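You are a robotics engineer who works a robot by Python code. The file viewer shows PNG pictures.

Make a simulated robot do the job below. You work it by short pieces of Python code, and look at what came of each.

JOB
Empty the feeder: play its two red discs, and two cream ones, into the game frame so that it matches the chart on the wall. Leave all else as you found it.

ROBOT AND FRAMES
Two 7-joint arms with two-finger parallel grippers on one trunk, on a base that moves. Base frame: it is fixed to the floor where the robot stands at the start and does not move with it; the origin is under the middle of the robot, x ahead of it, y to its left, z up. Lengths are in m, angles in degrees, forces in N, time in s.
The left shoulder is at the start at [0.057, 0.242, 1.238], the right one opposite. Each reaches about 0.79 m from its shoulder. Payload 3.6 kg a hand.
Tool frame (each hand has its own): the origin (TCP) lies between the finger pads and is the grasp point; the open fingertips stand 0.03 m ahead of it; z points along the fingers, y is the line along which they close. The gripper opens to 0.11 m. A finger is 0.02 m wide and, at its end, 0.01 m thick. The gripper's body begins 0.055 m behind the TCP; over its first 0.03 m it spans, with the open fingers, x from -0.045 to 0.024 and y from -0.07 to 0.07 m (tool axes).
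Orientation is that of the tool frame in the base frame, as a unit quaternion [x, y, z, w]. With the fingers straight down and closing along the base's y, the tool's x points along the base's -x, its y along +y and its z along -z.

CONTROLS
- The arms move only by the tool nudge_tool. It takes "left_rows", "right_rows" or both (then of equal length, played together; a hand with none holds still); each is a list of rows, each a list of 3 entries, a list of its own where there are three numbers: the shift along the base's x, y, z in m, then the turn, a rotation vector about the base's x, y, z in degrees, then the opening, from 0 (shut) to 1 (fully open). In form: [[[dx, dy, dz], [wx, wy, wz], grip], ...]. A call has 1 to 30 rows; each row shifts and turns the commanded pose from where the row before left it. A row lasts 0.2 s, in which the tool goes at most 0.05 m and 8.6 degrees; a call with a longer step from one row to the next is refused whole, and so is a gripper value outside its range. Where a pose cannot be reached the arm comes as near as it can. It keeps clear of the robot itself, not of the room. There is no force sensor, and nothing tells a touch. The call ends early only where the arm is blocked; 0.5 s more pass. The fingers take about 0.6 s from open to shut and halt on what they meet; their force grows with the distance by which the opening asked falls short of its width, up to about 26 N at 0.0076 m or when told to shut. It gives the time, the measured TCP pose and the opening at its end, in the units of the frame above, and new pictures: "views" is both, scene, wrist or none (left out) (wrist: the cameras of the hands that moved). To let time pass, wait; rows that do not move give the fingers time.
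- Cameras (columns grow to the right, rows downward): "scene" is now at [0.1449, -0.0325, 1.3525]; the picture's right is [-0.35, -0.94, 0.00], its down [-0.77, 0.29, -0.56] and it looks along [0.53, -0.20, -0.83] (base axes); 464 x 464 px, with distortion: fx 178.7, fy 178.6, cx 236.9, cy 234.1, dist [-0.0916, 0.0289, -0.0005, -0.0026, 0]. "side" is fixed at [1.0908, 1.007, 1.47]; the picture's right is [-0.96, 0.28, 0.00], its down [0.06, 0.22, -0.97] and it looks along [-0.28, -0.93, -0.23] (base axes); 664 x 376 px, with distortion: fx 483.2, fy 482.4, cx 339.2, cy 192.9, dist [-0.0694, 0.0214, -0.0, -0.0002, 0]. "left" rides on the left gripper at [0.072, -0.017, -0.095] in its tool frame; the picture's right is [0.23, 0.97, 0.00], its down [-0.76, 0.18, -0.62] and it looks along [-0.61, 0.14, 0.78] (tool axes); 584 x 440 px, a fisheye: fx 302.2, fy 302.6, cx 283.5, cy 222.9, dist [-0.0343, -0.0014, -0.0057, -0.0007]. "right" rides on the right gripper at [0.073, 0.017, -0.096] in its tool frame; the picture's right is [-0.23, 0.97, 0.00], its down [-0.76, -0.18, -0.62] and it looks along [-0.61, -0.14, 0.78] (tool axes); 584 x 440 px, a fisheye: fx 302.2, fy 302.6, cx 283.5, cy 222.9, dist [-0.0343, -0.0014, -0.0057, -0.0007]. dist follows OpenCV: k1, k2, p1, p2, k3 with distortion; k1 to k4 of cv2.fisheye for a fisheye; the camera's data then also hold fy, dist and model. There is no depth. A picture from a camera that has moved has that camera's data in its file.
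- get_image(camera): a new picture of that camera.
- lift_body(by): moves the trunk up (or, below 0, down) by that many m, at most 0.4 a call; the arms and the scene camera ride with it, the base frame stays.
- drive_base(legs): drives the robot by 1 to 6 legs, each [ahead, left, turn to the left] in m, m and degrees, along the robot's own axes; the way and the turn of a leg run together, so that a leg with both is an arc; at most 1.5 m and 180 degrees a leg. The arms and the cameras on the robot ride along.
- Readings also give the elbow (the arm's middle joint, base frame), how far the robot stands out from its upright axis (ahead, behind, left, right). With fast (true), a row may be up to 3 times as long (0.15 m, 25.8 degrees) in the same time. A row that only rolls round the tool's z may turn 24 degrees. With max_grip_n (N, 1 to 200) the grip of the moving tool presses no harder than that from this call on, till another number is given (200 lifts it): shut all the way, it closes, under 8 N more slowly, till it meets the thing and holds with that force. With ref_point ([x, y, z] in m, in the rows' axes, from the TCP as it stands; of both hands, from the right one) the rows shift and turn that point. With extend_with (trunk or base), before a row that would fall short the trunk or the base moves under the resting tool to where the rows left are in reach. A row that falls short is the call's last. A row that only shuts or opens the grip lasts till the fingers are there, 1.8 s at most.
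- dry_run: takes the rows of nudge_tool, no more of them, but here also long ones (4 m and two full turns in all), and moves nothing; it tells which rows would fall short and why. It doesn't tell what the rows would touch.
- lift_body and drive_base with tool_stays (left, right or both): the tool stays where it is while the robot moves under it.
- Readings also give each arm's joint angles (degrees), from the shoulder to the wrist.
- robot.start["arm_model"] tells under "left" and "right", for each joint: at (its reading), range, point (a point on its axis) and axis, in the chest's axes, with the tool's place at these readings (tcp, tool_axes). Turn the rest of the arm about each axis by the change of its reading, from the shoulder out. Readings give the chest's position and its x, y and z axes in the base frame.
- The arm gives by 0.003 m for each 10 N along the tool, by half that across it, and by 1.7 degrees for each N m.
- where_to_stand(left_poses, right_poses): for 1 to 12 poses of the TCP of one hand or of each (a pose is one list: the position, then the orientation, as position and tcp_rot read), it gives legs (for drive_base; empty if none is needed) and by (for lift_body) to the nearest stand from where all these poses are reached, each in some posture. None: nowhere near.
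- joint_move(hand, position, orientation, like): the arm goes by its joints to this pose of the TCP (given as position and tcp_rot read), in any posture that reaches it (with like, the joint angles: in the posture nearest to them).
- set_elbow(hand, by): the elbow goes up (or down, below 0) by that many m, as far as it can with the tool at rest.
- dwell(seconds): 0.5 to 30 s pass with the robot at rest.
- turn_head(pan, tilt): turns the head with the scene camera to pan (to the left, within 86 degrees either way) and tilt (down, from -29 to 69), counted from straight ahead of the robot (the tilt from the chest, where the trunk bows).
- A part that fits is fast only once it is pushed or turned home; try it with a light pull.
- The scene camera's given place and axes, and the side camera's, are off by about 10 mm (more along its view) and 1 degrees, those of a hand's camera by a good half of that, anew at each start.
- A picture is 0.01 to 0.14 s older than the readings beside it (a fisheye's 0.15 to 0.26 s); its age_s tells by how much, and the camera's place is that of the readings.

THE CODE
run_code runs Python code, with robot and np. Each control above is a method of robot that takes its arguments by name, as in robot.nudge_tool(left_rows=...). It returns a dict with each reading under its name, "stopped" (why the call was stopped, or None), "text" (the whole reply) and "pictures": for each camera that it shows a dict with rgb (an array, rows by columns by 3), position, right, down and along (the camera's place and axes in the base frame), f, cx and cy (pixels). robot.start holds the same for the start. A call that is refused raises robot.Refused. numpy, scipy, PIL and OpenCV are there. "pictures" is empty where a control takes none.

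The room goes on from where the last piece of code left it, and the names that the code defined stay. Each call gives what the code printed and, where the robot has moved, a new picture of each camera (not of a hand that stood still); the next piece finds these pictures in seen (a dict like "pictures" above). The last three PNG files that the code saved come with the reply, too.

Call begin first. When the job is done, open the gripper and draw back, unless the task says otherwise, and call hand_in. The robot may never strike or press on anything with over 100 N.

Request:
begin()

```text
The code runs in /workdir/runs/start0.
t: 0.0
left_position: [0.3476, -0.0375, 1.0385]
left_tcp_rot: [-0.001, 1.0, 0.001, 0.001]
left_opening: 0.11
left_joint angles: [98.2, 6.8, -93.7, 107.6, 123.7, -104.0, 133.3]
left_elbow: [0.3677, 0.249, 1.2481]
right_position: [0.4121, -0.3931, 0.9561]
right_tcp_rot: [0.0, 1.0, 0.0, 0.0]
right_opening: 0.1098
right_joint angles: [50.1, -19.0, 52.2, 109.1, 59.2, 159.2, 44.6]
right_elbow: [0.2799, -0.1629, 1.0323]
trunk travel left (down, up): [-0.353, 0.41]
robot x, y, heading: [-0.0018, -0.0036, -0.2]
stands out: [0.471, 0.272, 0.31, 0.464]
chest position: [0.0376, -0.0006, 1.2402]
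chest axes: [[0.9945, 0.0, -0.1047], [0.0, 1.0, 0.0001], [0.1047, -0.0001, 0.9945]]
head pan, tilt: [-20.6, 55.7]
at 0 s; pictures: scene, right, left, side
```

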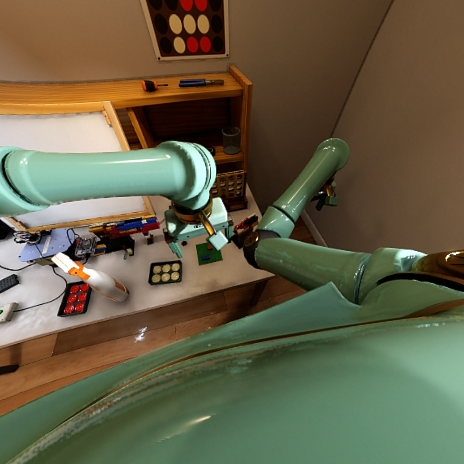

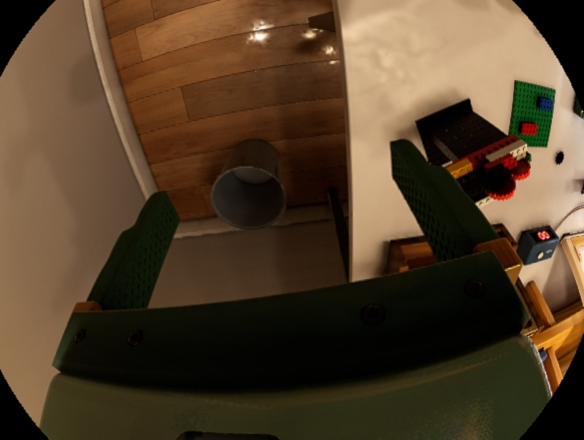

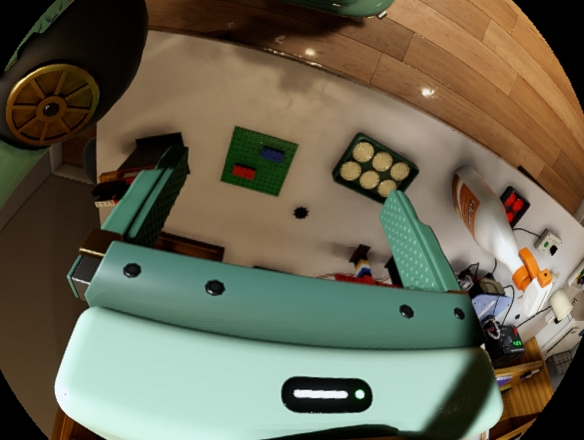

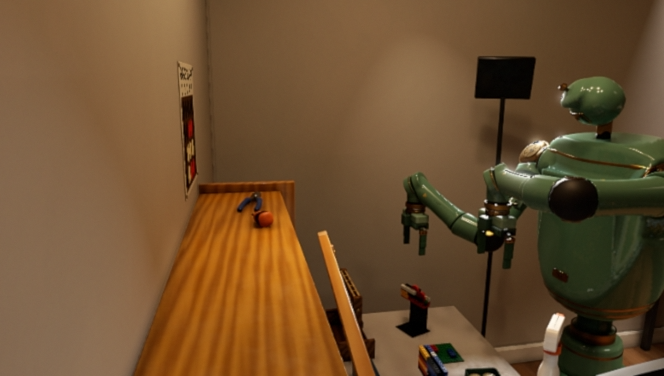

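```python
import cv2, json
from PIL import Image
print(robot.start.keys())
print(robot.start['arm_model'])
for k,v in robot.start['pictures'].items():
    print(k, {a:(b if a!='rgb' else b.shape) for a,b in v.items()})
def save(p,name,scale=2,crop=None):
    im=p['rgb'] if isinstance(p,dict) else p
    if crop: im=im[crop[1]:crop[3],crop[0]:crop[2]]
    im=cv2.resize(im,None,fx=scale,fy=scale,interpolation=cv2.INTER_CUBIC)
    Image.fromarray(im).save(name)
save(robot.start['pictures']['scene'],'a.png',3,(0,0,350,350))
```

```text
dict_keys(['stopped', 'text', 't', 'left_position', 'left_tcp_rot', 'left_opening', 'left_joint angles', 'left_elbow', 'right_position', 'right_tcp_rot', 'right_opening', 'right_joint angles', 'right_elbow', 'trunk travel left (down, up)', 'robot x, y, heading', 'stands out', 'chest position', 'chest axes', 'head pan, tilt', 'pictures', 'arm_model'])
{'left': {'at': [98.19, 6.81, -93.69, 107.55, 123.71, -104.03, 133.33], 'range': [[-66.0, 170.0], [-23.0, 147.0], [-147.0, 147.0], [2.0, 144.0], [-164.0, 164.0], [-164.0, 164.0], [-172.0, 172.0]], 'point': [[0.0194, 0.1738, 0.0002], [0.0194, 0.2418, 0.0002], [0.1113, 0.2529, 0.0135], [0.3297, 0.2499, 0.0431], [0.3419, 0.1542, 0.0386], [0.3074, -0.0379, 0.0215], [0.3132, -0.0379, -0.0332]], 'axis': [[0.0, -1.0, 0.0001], [-0.143, 0.0001, 0.9897], [-0.9827, -0.1186, -0.1419], [0.1351, 0.0639, -0.9888], [0.1759, 0.9805, 0.0874], [-0.6794, 0.5935, 0.4315], [-0.1047, -0.0001, 0.9945]], 'slides': [False, False, False, False, False, False, False], 'tcp': [0.3273, -0.0378, -0.1675], 'tool_axes': [[-0.9945, -0.0009, -0.1047], [-0.0009, 1.0, 0.0], [0.1047, 0.0001, -0.9945]]}, 'right': {'at': [50.06, -19.03, 52.17, 109.14, 59.19, 159.25, 44.6], 'range': [[-66.0, 170.0], [-23.0, 147.0], [-147.0, 147.0], [2.0,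 144.0], [-164.0, 164.0], [-164.0, 164.0], [-172.0, 172.0]], 'point': [[0.0194, -0.1736, 0.0002], [0.0194, -0.2416, 0.0002], [0.0872, -0.2111, -0.0565], [0.2628, -0.1616, -0.1801], [0.318, -0.2347, -0.149], [0.3808, -0.3937, -0.0536], [0.3866, -0.3937, -0.1083]], 'axis': [[0.0, -1.0, 0.0001], [-0.6416, -0.0001, -0.767], [0.7251, 0.326, -0.6066], [-0.3534, -0.5799, -0.7341], [0.3207, -0.8122, 0.4873], [0.6573, -0.6164, -0.4336], [0.1051, 0.0002, -0.9945]], 'slides': [False, False, False, False, False, False, False], 'tcp': [0.4008, -0.3937, -0.2425], 'tool_axes': [[-0.9945, 0.0, -0.1051], [-0.0001, 1.0, 0.0002], [0.1051, 0.0002, -0.9945]]}}
scene {'position': array([ 0.1449, -0.0325,  1.3525]), 'right': array([-3.515e-01, -9.362e-01,  1.000e-04]), 'down': array([-0.7737,  0.2905, -0.563 ]), 'along': array([ 0.527 , -0.198 , -0.8265]), 'f': 178.7, 'cx': 236.9, 'cy': 234.1, 'fy': 178.6, 'dist': array([-0.0916,  0.0289, -0.0005, -0.0026,  0.    ]), 'model': 'radial', 'age_s': 0.024, 'rgb': (464, 464, 3)}
right {'position': array([ 0.3395, -0.3768,  1.0508]), 'right': array([2.257e-01, 9.742e-01, 1.000e-04]), 'down': array([ 0.7618, -0.1766,  0.6234]), 'along': array([ 0.6072, -0.1406, -0.782 ]), 'f': 302.2, 'cx': 283.5, 'cy': 222.9, 'fy': 302.6, 'dist': array([-0.0343, -0.0014, -0.0057, -0.0007]), 'model': 'fisheye', 'age_s': 0.215, 'rgb': (440, 584, 3)}
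left {'position': array([ 0.2747, -0.0531,  1.1331]), 'right': array([-2.288e-01,  9.734e-01, -1.000e-04]), 'down': array([0.7618, 0.179 , 0.6227]), 'along': array([ 0.6061,  0.1424, -0.7825]), 'f': 302.2, 'cx': 283.5, 'cy': 222.9, 'fy': 302.6, 'dist': array([-0.0343, -0.0014, -0.0057, -0.0007]), 'model': 'fisheye', 'age_s': 0.172, 'rgb': (440, 584, 3)}
side {'position': array([1.0908, 1.007 , 1.47  ]), 'right': array([-0.9592,  0.2826,  0.    ]), 'down': array([ 0.0645,  0.2189, -0.9736]), 'along': array([-0.2751, -0.9339, -0.2282]), 'f': 483.2, 'cx': 339.2, 'cy': 192.9, 'fy': 482.4, 'dist': array([-0.0694,  0.0214, -0.    , -0.0002,  0.    ]), 'model': 'radial', 'age_s': 0.086, 'rgb': (376, 664, 3)}
at 0 s; pictures: a.png
```

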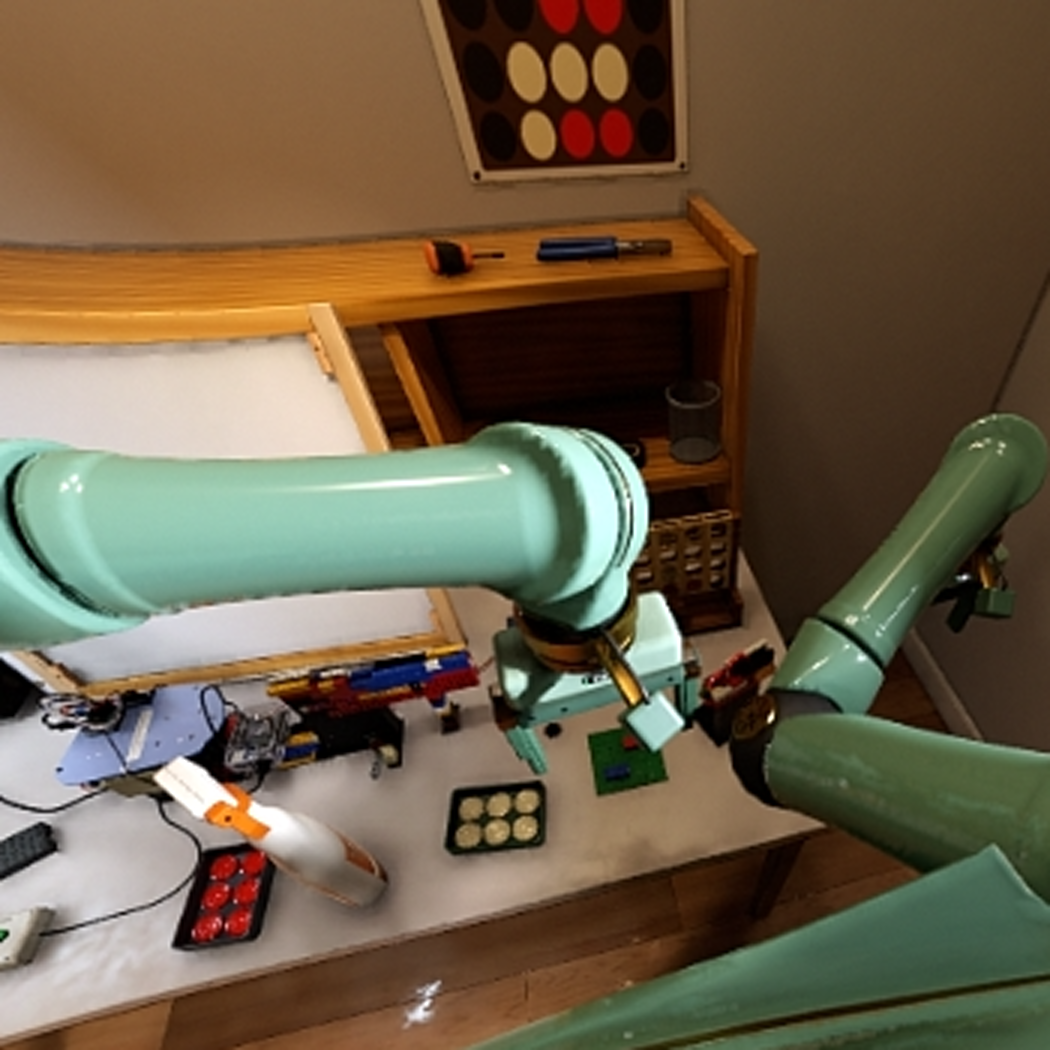

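```python
r=robot.turn_head(pan=-20,tilt=15)
print(r['text'])
P_chart=r['pictures']['scene']
save(P_chart,'a.png',4,(120,80,360,320))
```

```text
t: 1.5
left_position: [0.3476, -0.0375, 1.0385]
left_tcp_rot: [-0.001, 1.0, 0.001, 0.001]
left_opening: 0.11
left_joint angles: [98.2, 6.8, -93.7, 107.6, 123.7, -104.0, 133.3]
left_elbow: [0.3677, 0.249, 1.2481]
right_position: [0.4121, -0.3931, 0.9561]
right_tcp_rot: [0.0, 1.0, 0.0, 0.0]
right_opening: 0.1098
right_joint angles: [50.1, -19.0, 52.2, 109.1, 59.2, 159.2, 44.6]
right_elbow: [0.2799, -0.1629, 1.0323]
trunk travel left (down, up): [-0.353, 0.41]
robot x, y, heading: [-0.0018, -0.0036, -0.2]
stands out: [0.471, 0.272, 0.31, 0.464]
chest position: [0.0376, -0.0006, 1.2402]
chest axes: [[0.9945, 0.0, -0.1047], [0.0, 1.0, 0.0001], [0.1047, -0.0001, 0.9945]]
head pan, tilt: [-20.0, 14.9]
at 1 s; pictures: scene, side, a.png
```

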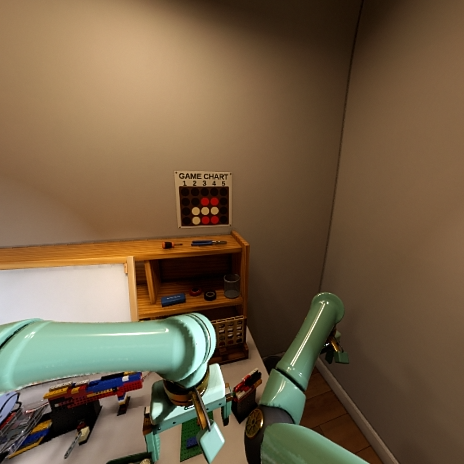

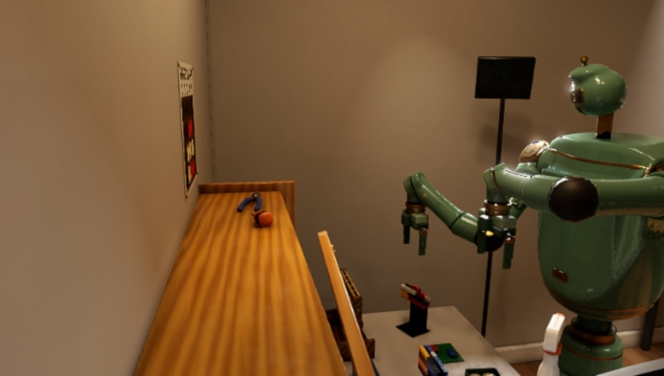

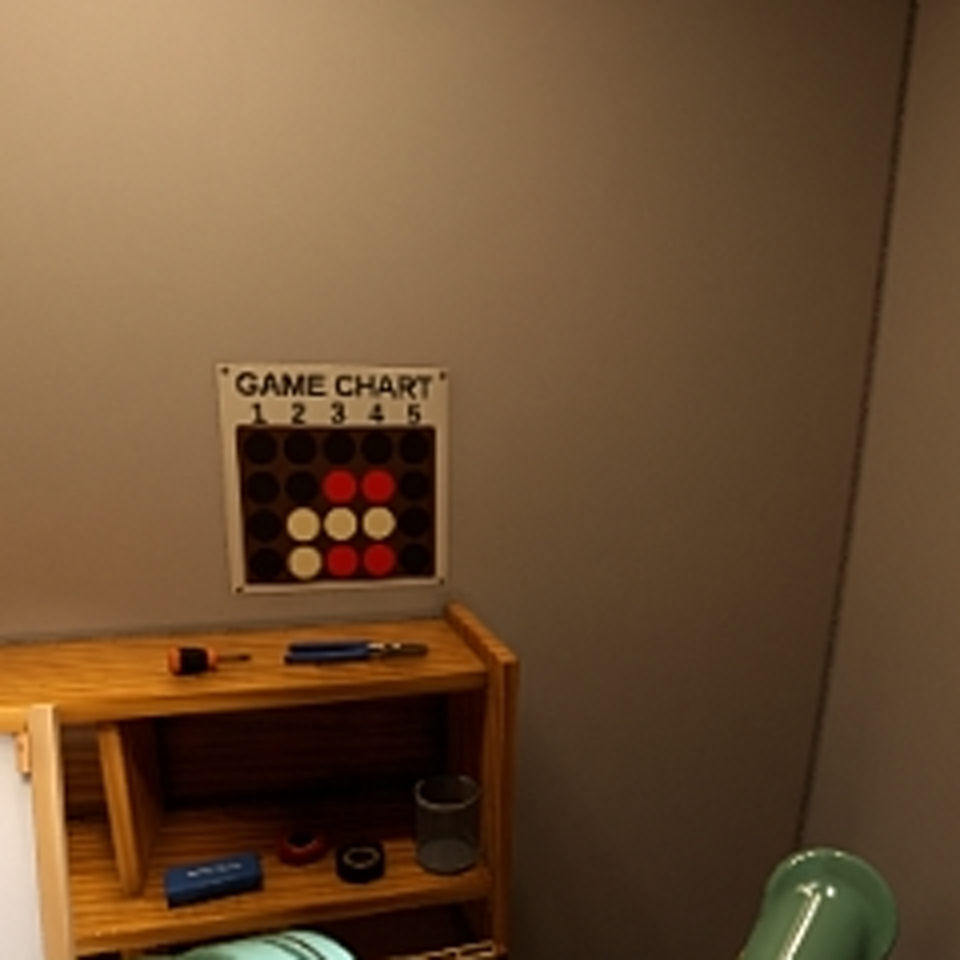

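```python
from scipy.spatial.transform import Rotation as R
def brief(r):
    for k in ['t','stopped','left_position','left_tcp_rot','left_opening','left_joint angles','left_elbow','right_position','right_tcp_rot','right_opening','right_joint angles','right_elbow','robot x, y, heading','chest position','trunk travel left (down, up)']:
        if k in r: print(k, r[k])
rows=[[[-0.005,0.035,0.01],[0,0,0],1]]*8
print(robot.dry_run(left_rows=rows)['text'])
r=robot.nudge_tool(left_rows=rows)
brief(r)
r=robot.turn_head(pan=-20,tilt=45)
P1=r['pictures']['scene']
save(P1,'a.png',4,(110,110,350,350))
```

```text
every row is in reach
t 3.5
stopped None
left_position [0.3058, 0.2404, 1.1196]
left_tcp_rot [0.0, 1.0, -0.002, 0.0]
left_opening 0.11
left_joint angles [113.1, 65.3, -90.1, 140.6, 144.7, -115.3, 114.2]
left_elbow [0.2071, 0.5147, 1.2811]
right_position [0.4122, -0.3928, 0.956]
right_tcp_rot [0.0, 1.0, 0.0, 0.0]
right_opening 0.1098
right_joint angles [50.8, -19.3, 52.6, 109.4, 58.5, 159.0, 44.1]
right_elbow [0.2835, -0.1639, 1.0331]
robot x, y, heading [-0.0018, -0.0036, -0.2]
chest position [0.0394, 0.0002, 1.2367]
trunk travel left (down, up) [-0.353, 0.41]
at 5 s; pictures: scene, left, side, a.png
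```

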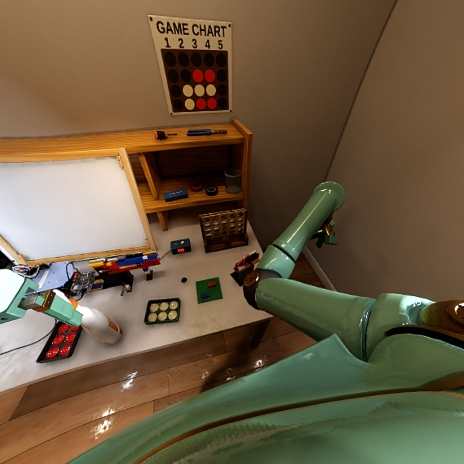

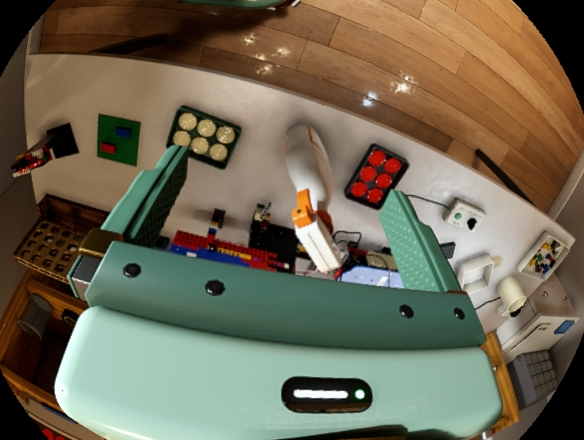

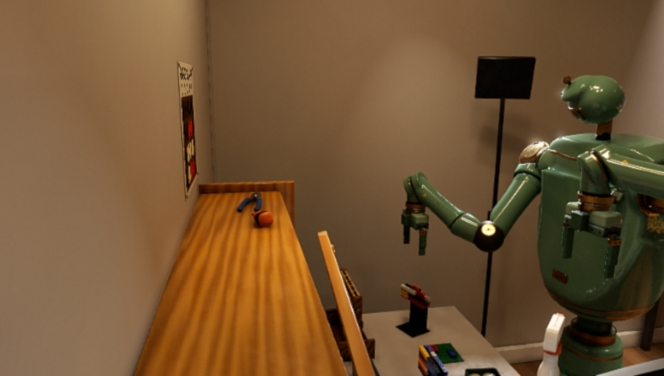

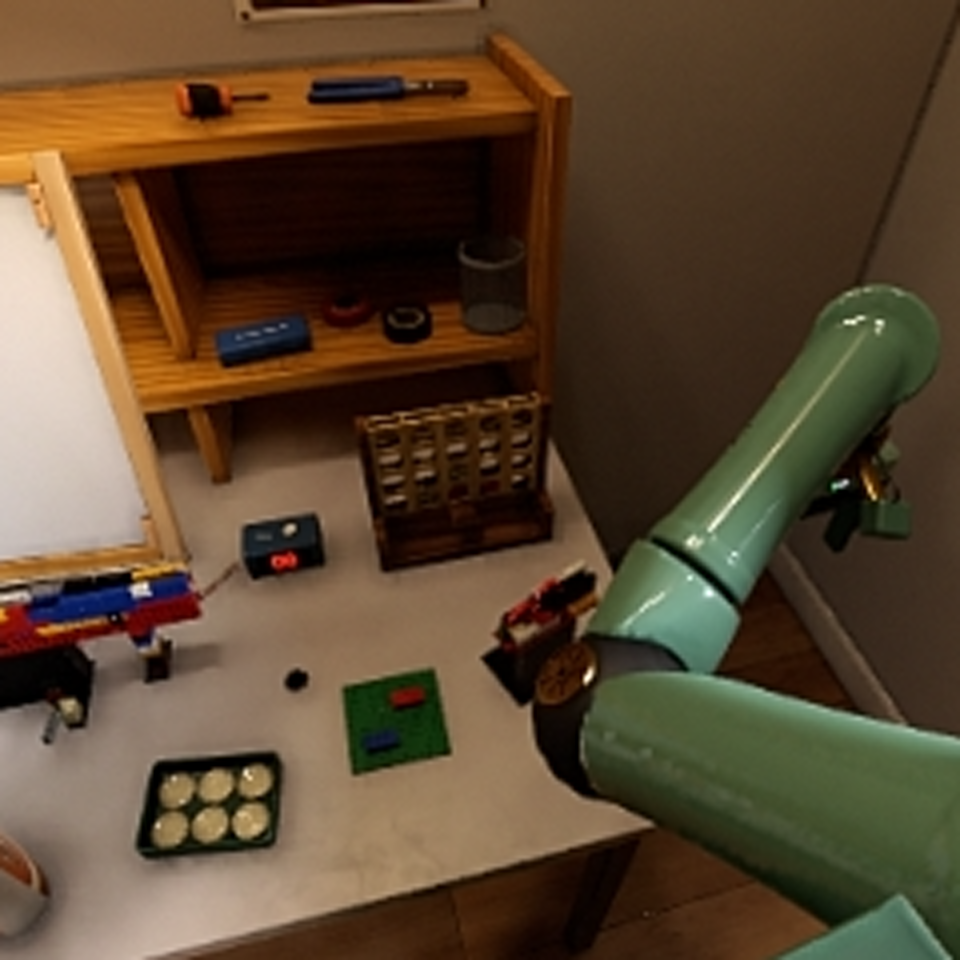

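```python
def Kof(p): return np.array([[p['f'],0,p['cx']],[0,p.get('fy',p['f']),p['cy']],[0,0,1.]])
def Rof(p): return np.stack([p['right'],p['down'],p['along']],1)
def ray(p,uv):
    a=np.array(uv,float).reshape(-1,1,2)
    if p['model']=='fisheye': n=cv2.fisheye.undistortPoints(a,Kof(p),np.array(p['dist'],float))
    else: n=cv2.undistortPointsIter(a,Kof(p),np.array(p['dist'],float),None,None,(3,100,1e-9))
    n=n.reshape(-1,2); d=np.c_[n,np.ones(len(n))]@Rof(p).T
    d/=np.linalg.norm(d,axis=1)[:,None]
    return d[0] if np.ndim(uv)==1 else d
def proj(p,X):
    X=np.array(X,float); one=X.ndim==1
    c=(X.reshape(-1,3)-p['position'])@Rof(p)
    if p['model']=='fisheye':
        rr=np.hypot(c[:,0],c[:,1]); th=np.arctan2(rr,c[:,2]); k=p['dist']
        td=th*(1+k[0]*th**2+k[1]*th**4+k[2]*th**6+k[3]*th**8)
        uv=np.c_[p['f']*td*c[:,0]/rr+p['cx'],p['fy']*td*c[:,1]/rr+p['cy']]
    else: uv=cv2.projectPoints(c,np.zeros(3),np.zeros(3),Kof(p),np.array(p['dist'],float))[0].reshape(-1,2)
    return uv[0] if one else uv
def onz(p,uv,z):
    d=ray(p,uv); return p['position']+d*(z-p['position'][2])/d[2]
def tri(obs):
    A=np.zeros((3,3));b=np.zeros(3)
    for p,uv in obs:
        d=ray(p,uv);M=np.eye(3)-np.outer(d,d);A+=M;b+=M@p['position']
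    X=np.linalg.solve(A,b)
    return X.round(4),[np.round(proj(p,X)-uv,1).tolist() for p,uv in obs]
S0=robot.start['pictures']; L1=seen['left']
print('gear',tri([(S0['left'],(301,213)),(P1,(184,280)),(S0['right'],(560,158))]))
print('red brick',tri([(S0['left'],(243,172)),(P1,(212,284)),(S0['right'],(529,128)),(L1,(108,148))]))
print('cream',tri([(S0['left'],(375,167)),(P1,(163,311)),(L1,(204,137))]))
print('feeder top',tri([(S0['right'],(500,180)),(P1,(246,258)),(S0['side'],(412,291)),(L1,(28,166))]))
save(S0['right'],'a.png',5,(400,60,584,260))
save(L1,'b.png',5,(0,100,160,320))
save(S0['side'],'c.png',5,(300,240,520,376))
```

```text
gear (array([0.5564, 0.0374, 0.7458]), [[-2.8, 3.5], [0.1, 3.8], [0.8, 4.7]])
red brick (array([ 0.5011, -0.062 ,  0.7445]), [[-0.4, 2.8], [0.5, 4.5], [0.5, 6.3], [-1.7, 1.6]])
cream (array([0.4578, 0.1305, 0.736 ]), [[-3.0, 7.3], [-0.4, 5.7], [-2.5, 2.9]])
feeder top (array([ 0.5027, -0.2015,  0.8524]), [[0.5, 11.2], [1.5, 3.2], [2.0, 2.1], [-1.9, 4.3]])
at 5 s; pictures: a.png, b.png, c.png
```

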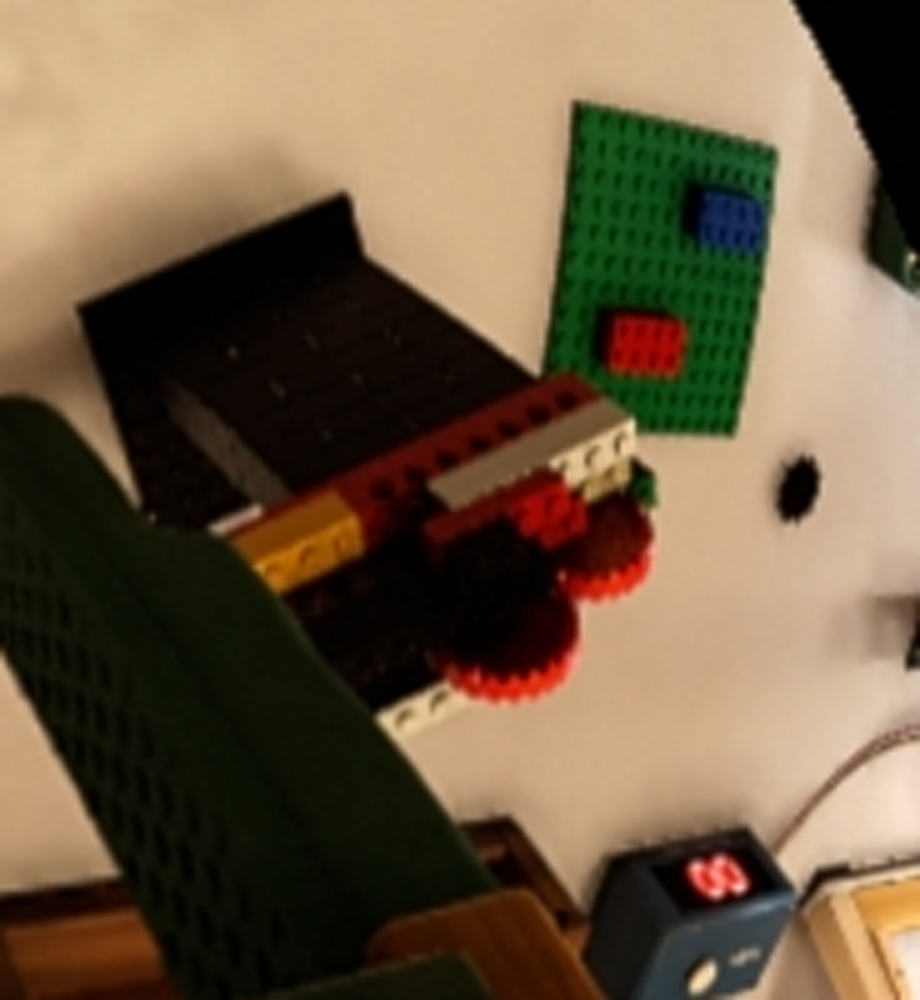

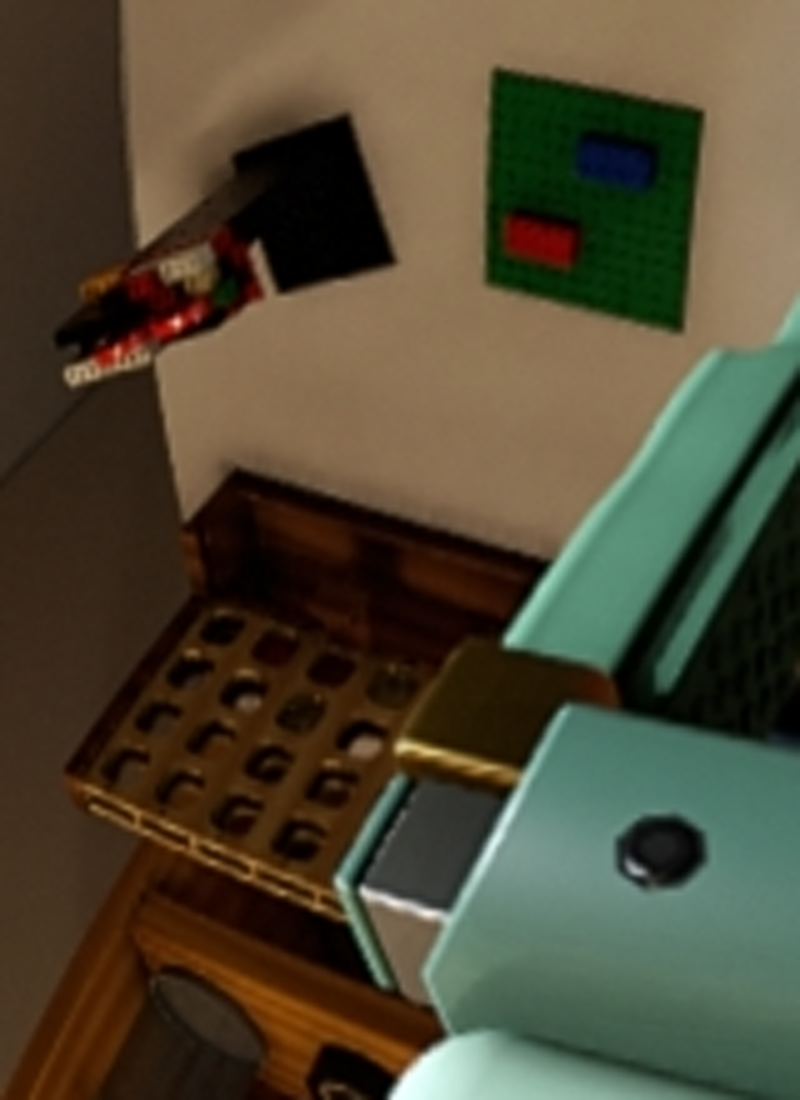

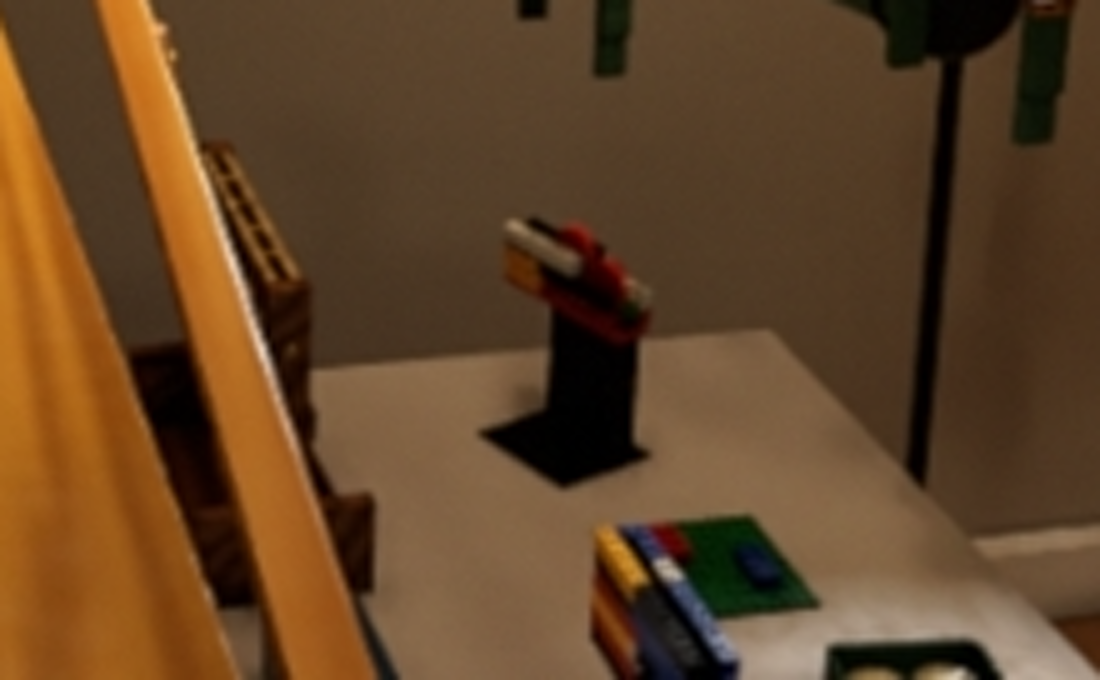

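```python
print('frame TL',tri([(P1,(200,215)),(S0['side'],(358,298))]))
print('frame TR',tri([(P1,(246,209)),(S0['side'],(343,270)),(L1,(15,259))]))
print('shelf top right front',tri([(P1,(252,135)),(S0['side'],(294,182))]))
state={}
def upd(r):
    global last
    last=r
    return r
last=r
def pose(h): return np.array(last[h+'_position'],float), R.from_quat(last[h+'_tcp_rot'])
def mkrows(p0,R0,p1,R1,g,step=0.03,astep=7,n=None):
    dp=np.array(p1,float)-p0; w=(R1*R0.inv()).as_rotvec(degrees=True)
    if n is None: n=max(1,int(np.ceil(max(np.linalg.norm(dp)/step,np.linalg.norm(w)/astep))))
    return [[(dp/n).tolist(),(w/n).tolist(),g]]*n
Rdown=R.from_quat([0,1,0,0])
p0,R0=pose('right')
rows=mkrows(p0,R0,[0.42,-0.39,1.02],Rdown,1)
rows+=mkrows(np.array([0.42,-0.39,1.02]),Rdown,[0.47,-0.22,1.02],Rdown,1)
print(robot.dry_run(right_rows=rows)['text'])
```

```text
frame TL (array([ 0.721 , -0.0855,  0.9234]), [[-0.3, 1.0], [-1.0, -1.3]])
frame TR (array([ 0.7013, -0.2746,  0.9194]), [[0.2, 0.6], [0.0, 0.5], [-0.5, 1.5]])
shelf top right front (array([ 0.828 , -0.3426,  1.1743]), [[0.4, -2.1], [0.6, 2.5]])
right hand would fall short: row 4, 5, 6, 7, 8, 9 (row 4: joint 2, 6 at its end (1 is at the shoulder); short by 0.012 m and 0.0 degrees; another posture of the arm reaches the last pose; with extend_with the robot looks for a place from which the rows are in reach)
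at 5 s; pictures: scene, side
```

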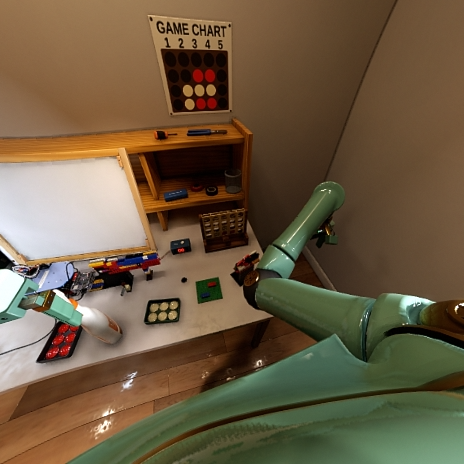

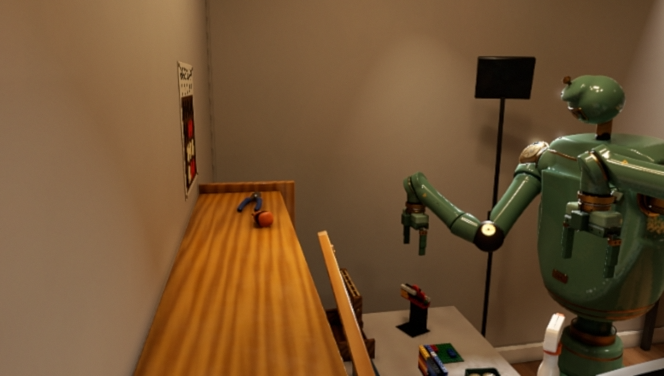

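```python
from scipy.optimize import least_squares
AM=robot.start['arm_model']
def fk(h,q,chest=None,pts=False):
    m=AM[h]; T=np.eye(4); P=[]
    for i in range(7):
        a=np.array(m['axis'][i]);a=a/np.linalg.norm(a);p=np.array(m['point'][i])
        P.append(T[:3,:3]@p+T[:3,3])
        Ri=R.from_rotvec(a*np.radians(q[i]-m['at'][i])).as_matrix()
        Ti=np.eye(4);Ti[:3,:3]=Ri;Ti[:3,3]=p-Ri@p
        T=T@Ti
    pos=T[:3,:3]@np.array(m['tcp'])+T[:3,3]; Rm=T[:3,:3]@np.array(m['tool_axes']).T
    if chest is None: chest=(np.array(last['chest position']),np.array(last['chest axes']).T)
    c,C=chest
    if pts: return c+C@pos, R.from_matrix(C@Rm), np.array([c+C@x for x in P])
    return c+C@pos, R.from_matrix(C@Rm)
for h in ['left','right']:
    p,Rr,P=fk(h,last[h+'_joint angles'],pts=True); print(h,p,Rr.as_quat(),last[h+'_position']);print(P.round(3))
def ik(h,p,Rt,q0,chest=None,w=1e-4):
    rg=np.array(AM[h]['range']);q0=np.clip(np.array(q0,float),rg[:,0]+1,rg[:,1]-1)
    def f(q):
        a,b=fk(h,q,chest); return np.r_[a-p,0.3*(b*Rt.inv()).as_rotvec(),w*np.radians(q-q0)]
    s=least_squares(f,q0,bounds=(rg[:,0],rg[:,1]),x_scale=50,max_nfev=60)
    return s.x,np.linalg.norm(s.fun[:6])
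def iks(h,p,Rt,n=25,chest=None,seed=0):
    rg=np.array(AM[h]['range']);rs=np.random.RandomState(seed);out=[]
    for i in range(n):
        q,e=ik(h,np.array(p),Rt,rs.uniform(rg[:,0],rg[:,1]),chest)
        if e<0.002:
            out.append((np.minimum(q-rg[:,0],rg[:,1]-q).min(),q,fk(h,q,chest,True)[2][3]))
    out.sort(key=lambda x:-x[0]);return out
for m,q,e in iks('right',[0.47,-0.22,1.0],Rdown): print(round(m),q.round(),e.round(2))
```

```text
left [0.30526956 0.24122735 1.12033584] [ 2.24755614e-06  9.99999807e-01  1.13897706e-04 -6.10872042e-04] [0.3062, 0.2409, 1.1207]
[[0.059 0.174 1.235]
 [0.059 0.242 1.235]
 [0.096 0.327 1.246]
 [0.21  0.513 1.281]
 [0.259 0.431 1.296]
 [0.305 0.241 1.31 ]
 [0.305 0.241 1.255]]
right [ 0.41246162 -0.39303235  0.9565012 ] [-9.12987900e-04  9.99999463e-01  3.48696142e-04  3.44931982e-04] [0.4121, -0.3928, 0.9562]
[[ 0.059 -0.173  1.235]
 [ 0.059 -0.241  1.235]
 [ 0.121 -0.21   1.172]
 [ 0.284 -0.16   1.033]
 [ 0.342 -0.233  1.058]
 [ 0.412 -0.393  1.146]
 [ 0.412 -0.393  1.091]]
40 [  88.   47.  -88.  104.  118. -107.   92.] [ 0.29 -0.45  1.2 ]
40 [  75.   45.  -71.  104.  118. -120.   97.] [ 0.29 -0.44  1.16]
35 [  69.   43.  -62.  104.  119. -129.  101.] [ 0.28 -0.43  1.13]
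34 [  68.   43.  -61.  104.  119. -130.  102.] [ 0.28 -0.43  1.13]
26 [ 111.   43. -119.  104. -107.   83. -146.] [ 0.3  -0.43  1.29]
19 [  94.   46.  -95.  104. -124.  101. -153.] [ 0.29 -0.45  1.22]
17 [  59.   37.  -47.  104.  124. -147.  110.] [ 0.28 -0.41  1.09]
16 [ 120.   38. -131.  104.  -97.   73. -144.] [ 0.3  -0.42  1.32]
11 [ 123.   36. -136.  104.  -92.   68. -144.] [ 0.3  -0.41  1.34]
6 [  75.   45.  -70.  104. -145.  122. -166.] [ 0.29 -0.44  1.16]
0 [ 54.  33. -39. 104. 164. 164. 153.] [ 0.27 -0.4   1.07]
at 5 s; pictures: none, as the robot has not moved
```

```python
print('wall foot',onz(P1,(325,284),0),onz(P1,(305,255),0))
print('table corner',onz(P1,(273,316),0.74), onz(P1,(248,222),0.74), onz(P1,(60,373),0.74))
print('bottle top',tri([(S0['scene'],(58,259)),(L1,(328,262)),(S0['side'],(556,316))]))
r=upd(robot.lift_body(by=0.15)); brief(r)
for m,q,e in iks('right',[0.42,-0.36,1.15],Rdown,n=12): print(round(m),q.round(),e.round(2))
```

```text
wall foot [ 0.60550301 -1.01324839  0.        ] [ 0.93955533 -1.03393349  0.        ]
table corner [ 0.32893762 -0.23174522  0.74      ] [ 0.81393228 -0.33786563  0.74      ] [0.38742267 0.42457646 0.74      ]
bottle top (array([0.4356, 0.3015, 1.0111]), [[-9.5, 4.1], [-15.6, 1.4], [-1.1, 2.5]])
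t 7.2
stopped None
left_position [0.3074, 0.2424, 1.2681]
left_tcp_rot [-0.001, 1.0, -0.001, -0.001]
left_opening 0.11
left_joint angles [111.5, 62.8, -96.0, 134.7, 141.5, -112.4, 108.4]
left_elbow [0.1877, 0.5068, 1.4414]
right_position [0.4122, -0.3947, 1.1052]
right_tcp_rot [0.0, 1.0, 0.0, -0.001]
right_opening 0.1098
right_joint angles [47.1, -16.9, 50.3, 102.7, 63.1, 156.9, 51.7]
right_elbow [0.2596, -0.1687, 1.1868]
robot x, y, heading [-0.0018, -0.0036, -0.2]
chest position [0.0113, 0.0008, 1.3863]
trunk travel left (down, up) [-0.503, 0.26]
38 [  95.   67. -103.  106.  118.  -96.   68.] [ 0.18 -0.52  1.39]
37 [  51.   61.  -45.  106.  119. -127.   81.] [ 0.17 -0.5   1.29]
4 [ 105.   65. -115.  106. -115.   91. -168.] [ 0.18 -0.51  1.41]
0 [  89.   67.  -95.  106. -124.  100. -172.] [ 0.18 -0.52  1.38]
0 [  54.  -23.   50.  106.   14. -163.   11.] [ 0.28 -0.14  1.22]
0 [ 54. -23.  50. 106.  48. 162.  45.] [ 0.28 -0.14  1.22]
0 [  54.  -23.   50.  106.   14. -162.   10.] [ 0.28 -0.14  1.22]
0 [ 53. -23.  50. 106.  47. 164.  44.] [ 0.28 -0.14  1.22]
0 [ 54. -23.  50. 106.  48. 162.  45.] [ 0.28 -0.14  1.22]
at 7 s; pictures: scene, right, left, side
```

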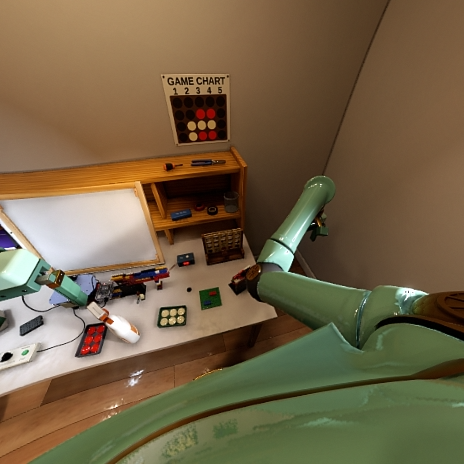

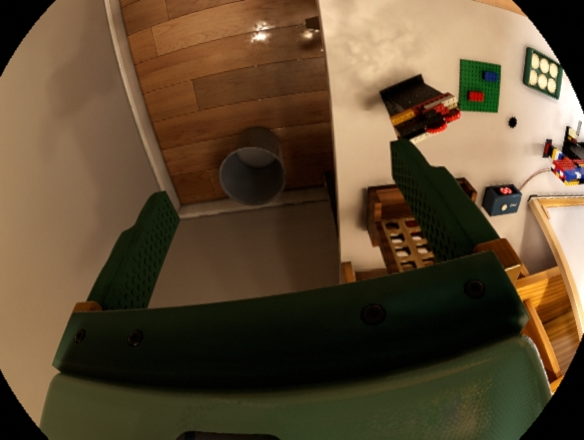

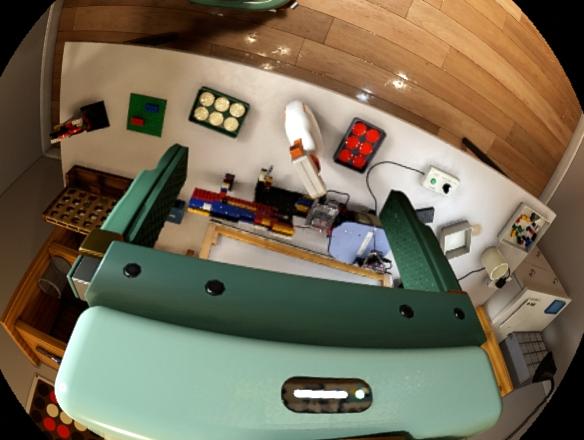

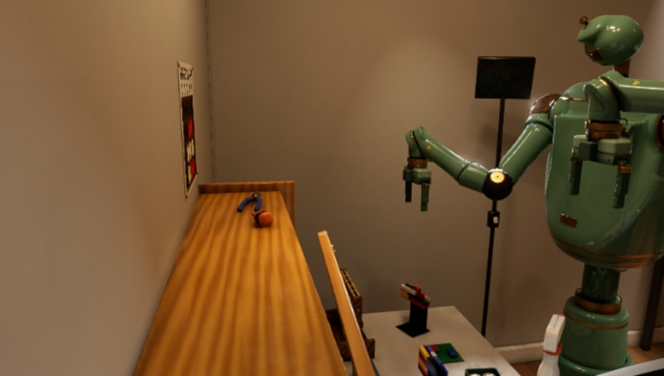

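```python
try:
    r=upd(robot.joint_move(hand='right',position=[0.42,-0.38,1.16],orientation=[0,1,0,0],like=[75,64,-75,106,118,-110,74])); brief(r)
except robot.Refused as e: print('refused',e)
```

```text
t 13.7
stopped None
left_position [0.3062, 0.2426, 1.2685]
left_tcp_rot [-0.001, 1.0, -0.001, 0.0]
left_opening 0.11
left_joint angles [111.4, 62.9, -96.1, 134.8, 141.2, -112.3, 108.4]
left_elbow [0.1885, 0.5059, 1.4427]
right_position [0.4193, -0.379, 1.1607]
right_tcp_rot [0.0, 1.0, 0.0, -0.002]
right_opening 0.1098
right_joint angles [73.6, 68.2, -74.4, 103.9, 119.2, -110.4, 70.5]
right_elbow [0.1684, -0.5187, 1.3506]
robot x, y, heading [-0.0018, -0.0036, -0.2]
chest position [0.011, -0.0012, 1.3873]
trunk travel left (down, up) [-0.503, 0.26]
at 14 s; pictures: scene, right, side
```

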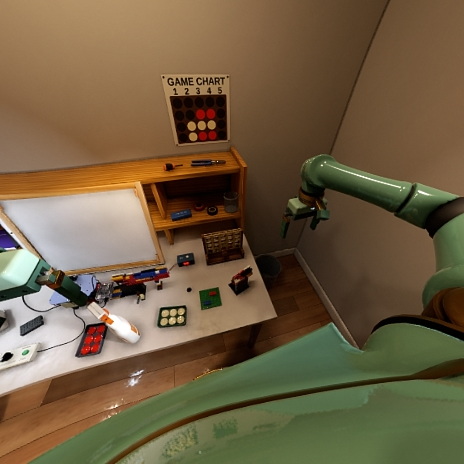

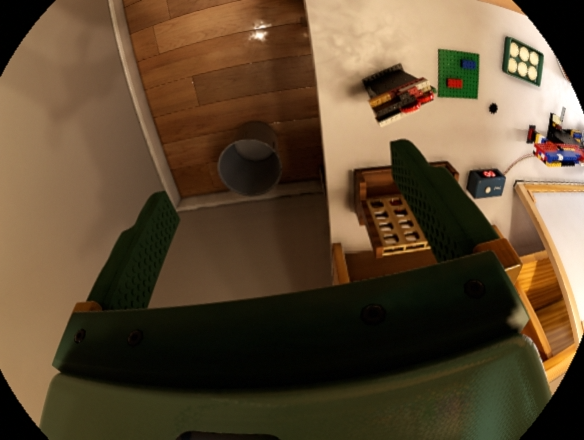

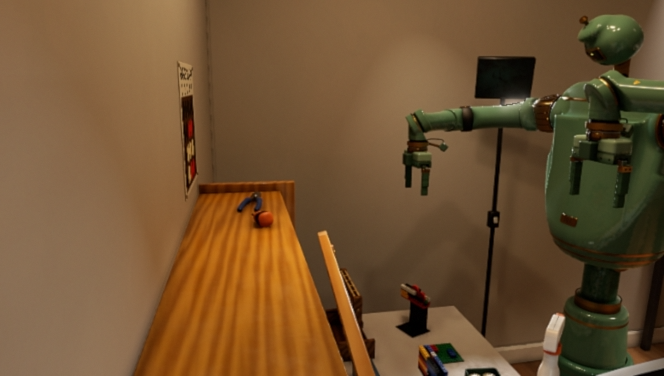

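```python
shots=[]
def snap(h='right',tag=''):
    r=robot.get_image(camera=h)
    p=dict(r['pictures'][h]); 
    if h+'_position' in r: upd(r)
    p['tp'],p['tR']=pose(h); p['h']=h; p['tag']=tag; p['open']=last[h+'_opening']
    shots.append(p); return p
grip={'left':1,'right':1}
def goto(h,p,Rt=None,g=None,step=0.03,astep=7,check=True,n=None,**kw):
    p0,R0=pose(h)
    if Rt is None: Rt=R0
    if g is None: g=grip[h]
    rows=mkrows(p0,R0,p,Rt,g,step,astep,n)
    while rows:
        part,rows=rows[:30],rows[30:]
        if check:
            d=robot.dry_run(**{h+'_rows':part})['text']
            if 'every row is in reach' not in d: raise RuntimeError(d)
        r=upd(robot.nudge_tool(**{h+'_rows':part},views='none',**kw)); grip[h]=g
        if r['stopped']: print('STOPPED',r['stopped']); raise RuntimeError(r['text'])
    a,b=pose(h)
    print(h,'at',a,'err',((a-p)*1000).round(1),'ang',(b*Rt.inv()).as_rotvec(degrees=True).round(2),'open',r[h+'_opening'],'q',r[h+'_joint angles'])
    return r
r=upd(robot.lift_body(by=-0.12)); 
goto('right',[0.45,-0.22,1.03],Rdown)
a=snap(); print(robot.get_image(camera='right').keys())
goto('right',[0.49,-0.20,0.95],Rdown)
b=snap()
save(a,'a.png',2);save(b,'b.png',2)
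```

```text
right at [ 0.4467 -0.2214  1.0297] err [-3.3 -1.4 -0.3] ang [-0.11  0.23  0.11] open 0.1098 q [77.8, 47.4, -76.8, 107.9, 117.7, -115.5, 97.2]
dict_keys(['stopped', 'text', 'taken', 'pictures'])
right at [ 0.4928 -0.2008  0.9512] err [ 2.8 -0.8  1.2] ang [ 0.   -0.34 -0.34] open 0.1098 q [68.2, 37.3, -74.6, 91.5, 103.4, -108.0, 86.5]
at 19 s; pictures: scene, right, left, side, a.png, b.png
```

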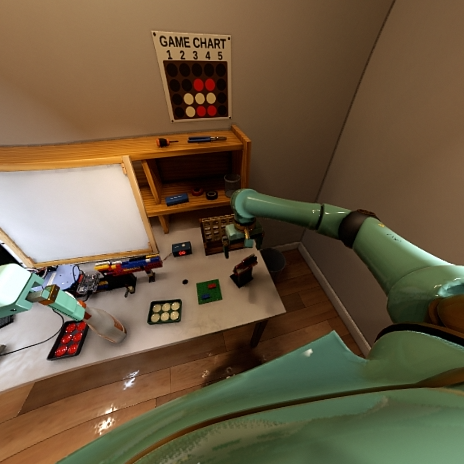

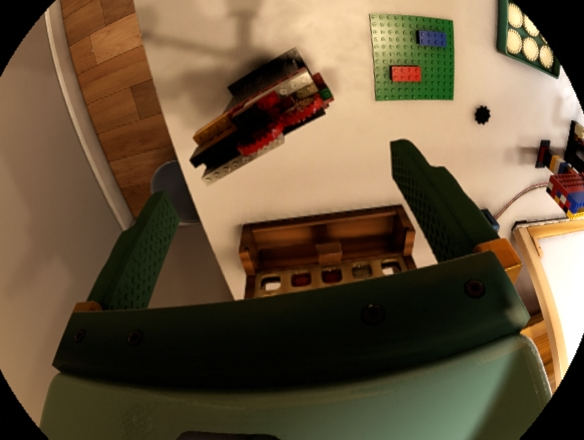

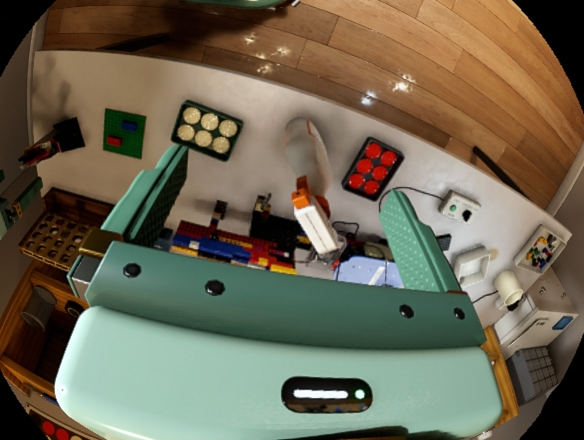

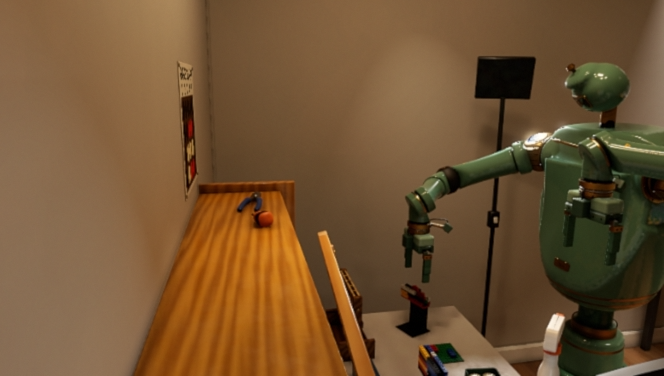

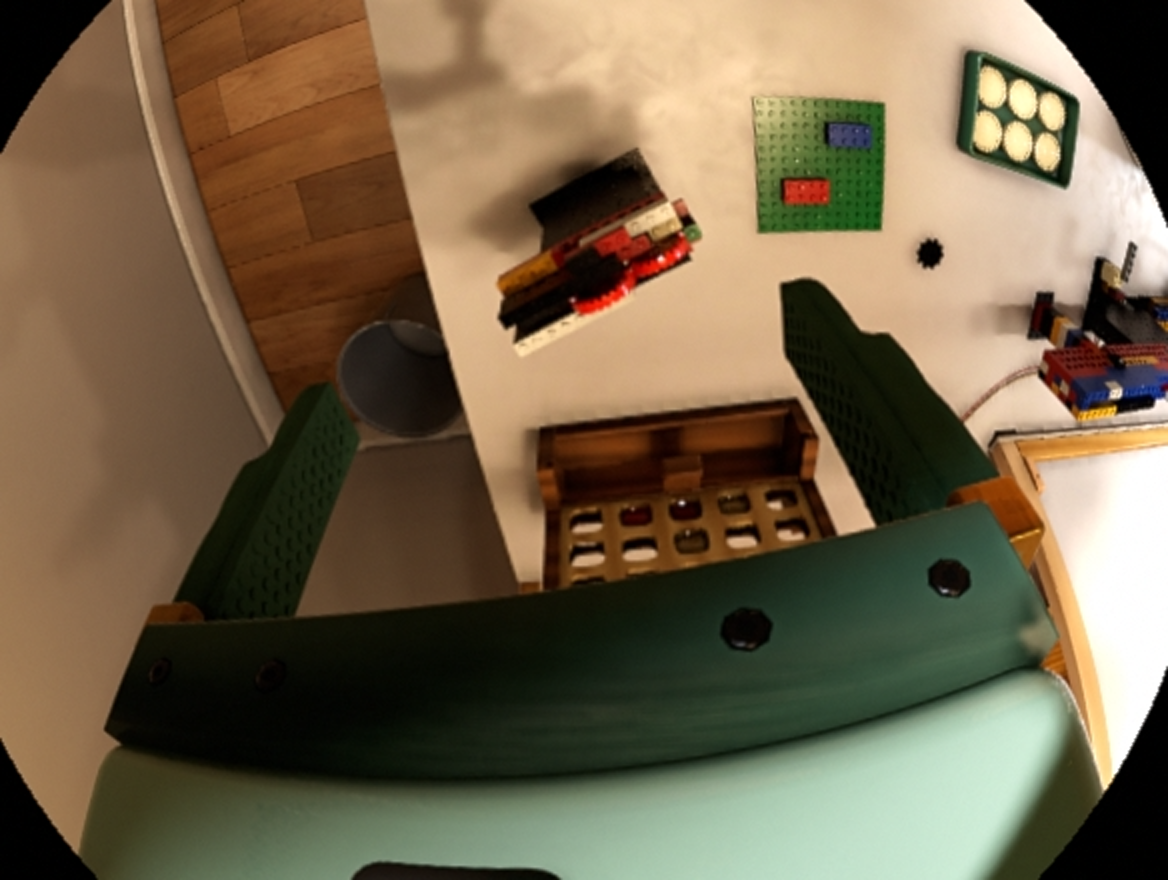

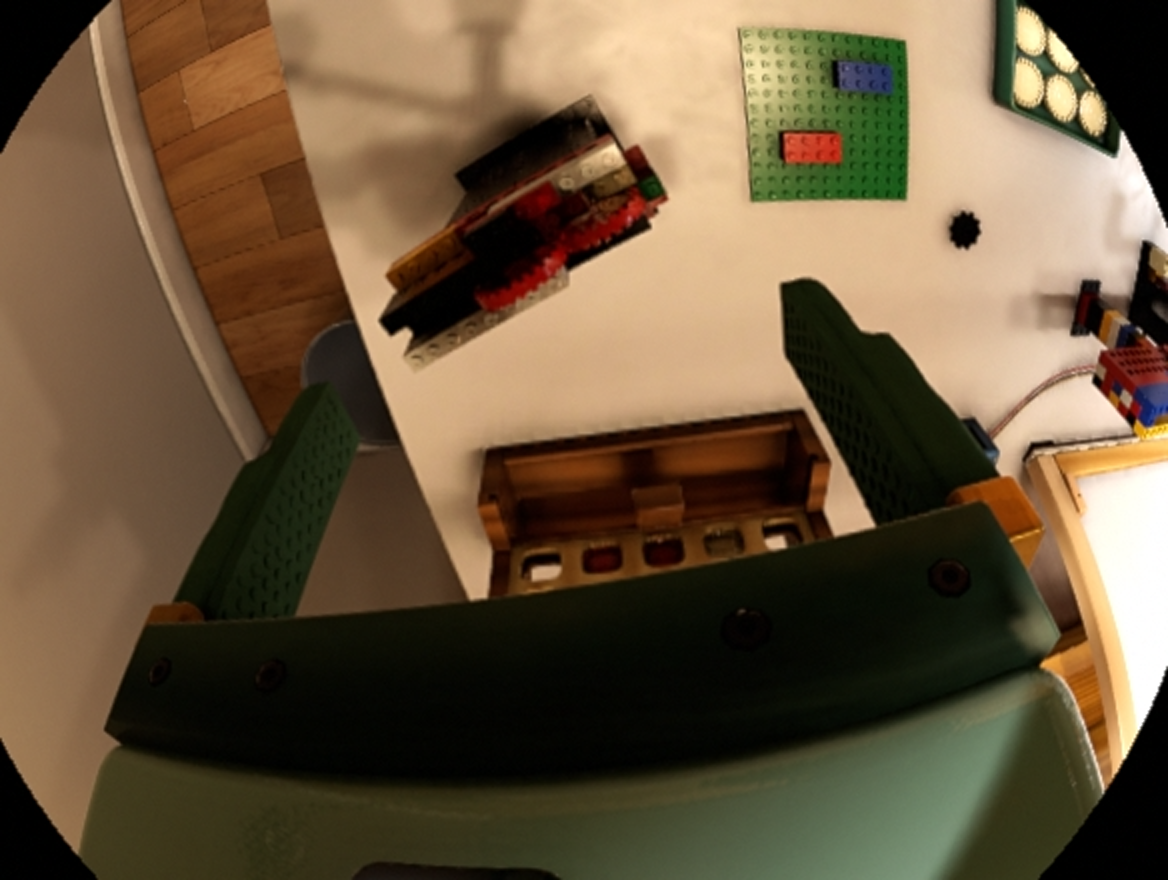

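```python
r=upd(robot.dwell(seconds=0.5)); brief(r)
p=robot.get_image(camera='right')['pictures']['right']
tp,tR=pose('right')
print(tR.inv().apply(p['position']-tp), tR.as_matrix().T@Rof(p))
for s in shots:
    print(s['position'], s['tp'], s['tR'].inv().apply(s['position']-s['tp']))
save(p,'a.png',5,(170,30,360,200))
```

```text
t 19.2
stopped None
left_position [0.306, 0.2426, 1.1489]
left_tcp_rot [-0.001, 1.0, -0.001, -0.001]
left_opening 0.11
left_joint angles [117.7, 64.4, -98.0, 139.0, 142.0, -110.9, 110.0]
left_elbow [0.2011, 0.5123, 1.3266]
right_position [0.4927, -0.2011, 0.9513]
right_tcp_rot [0.003, 1.0, 0.0, 0.004]
right_opening 0.1098
right_joint angles [68.2, 37.4, -74.6, 91.7, 103.2, -107.9, 86.5]
right_elbow [0.2924, -0.4088, 1.1551]
robot x, y, heading [-0.0018, -0.0036, -0.2]
chest position [0.0308, 0.0008, 1.2679]
trunk travel left (down, up) [-0.383, 0.38]
[ 0.07247136  0.01846329 -0.09288229] [[-0.22768687 -0.76060632 -0.60802146]
 [ 0.97378356 -0.17935468 -0.14033574]
 [-0.00225525 -0.62403957  0.78138569]]
[ 0.3744 -0.2034  1.1267] [ 0.4467 -0.2214  1.0297] [ 0.07265154  0.01795121 -0.09674605]
[ 0.4205 -0.1809  1.0461] [ 0.4928 -0.2008  0.9512] [ 0.07184741  0.01946756 -0.09533244]
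at 19 s; pictures: scene, side, a.png
```

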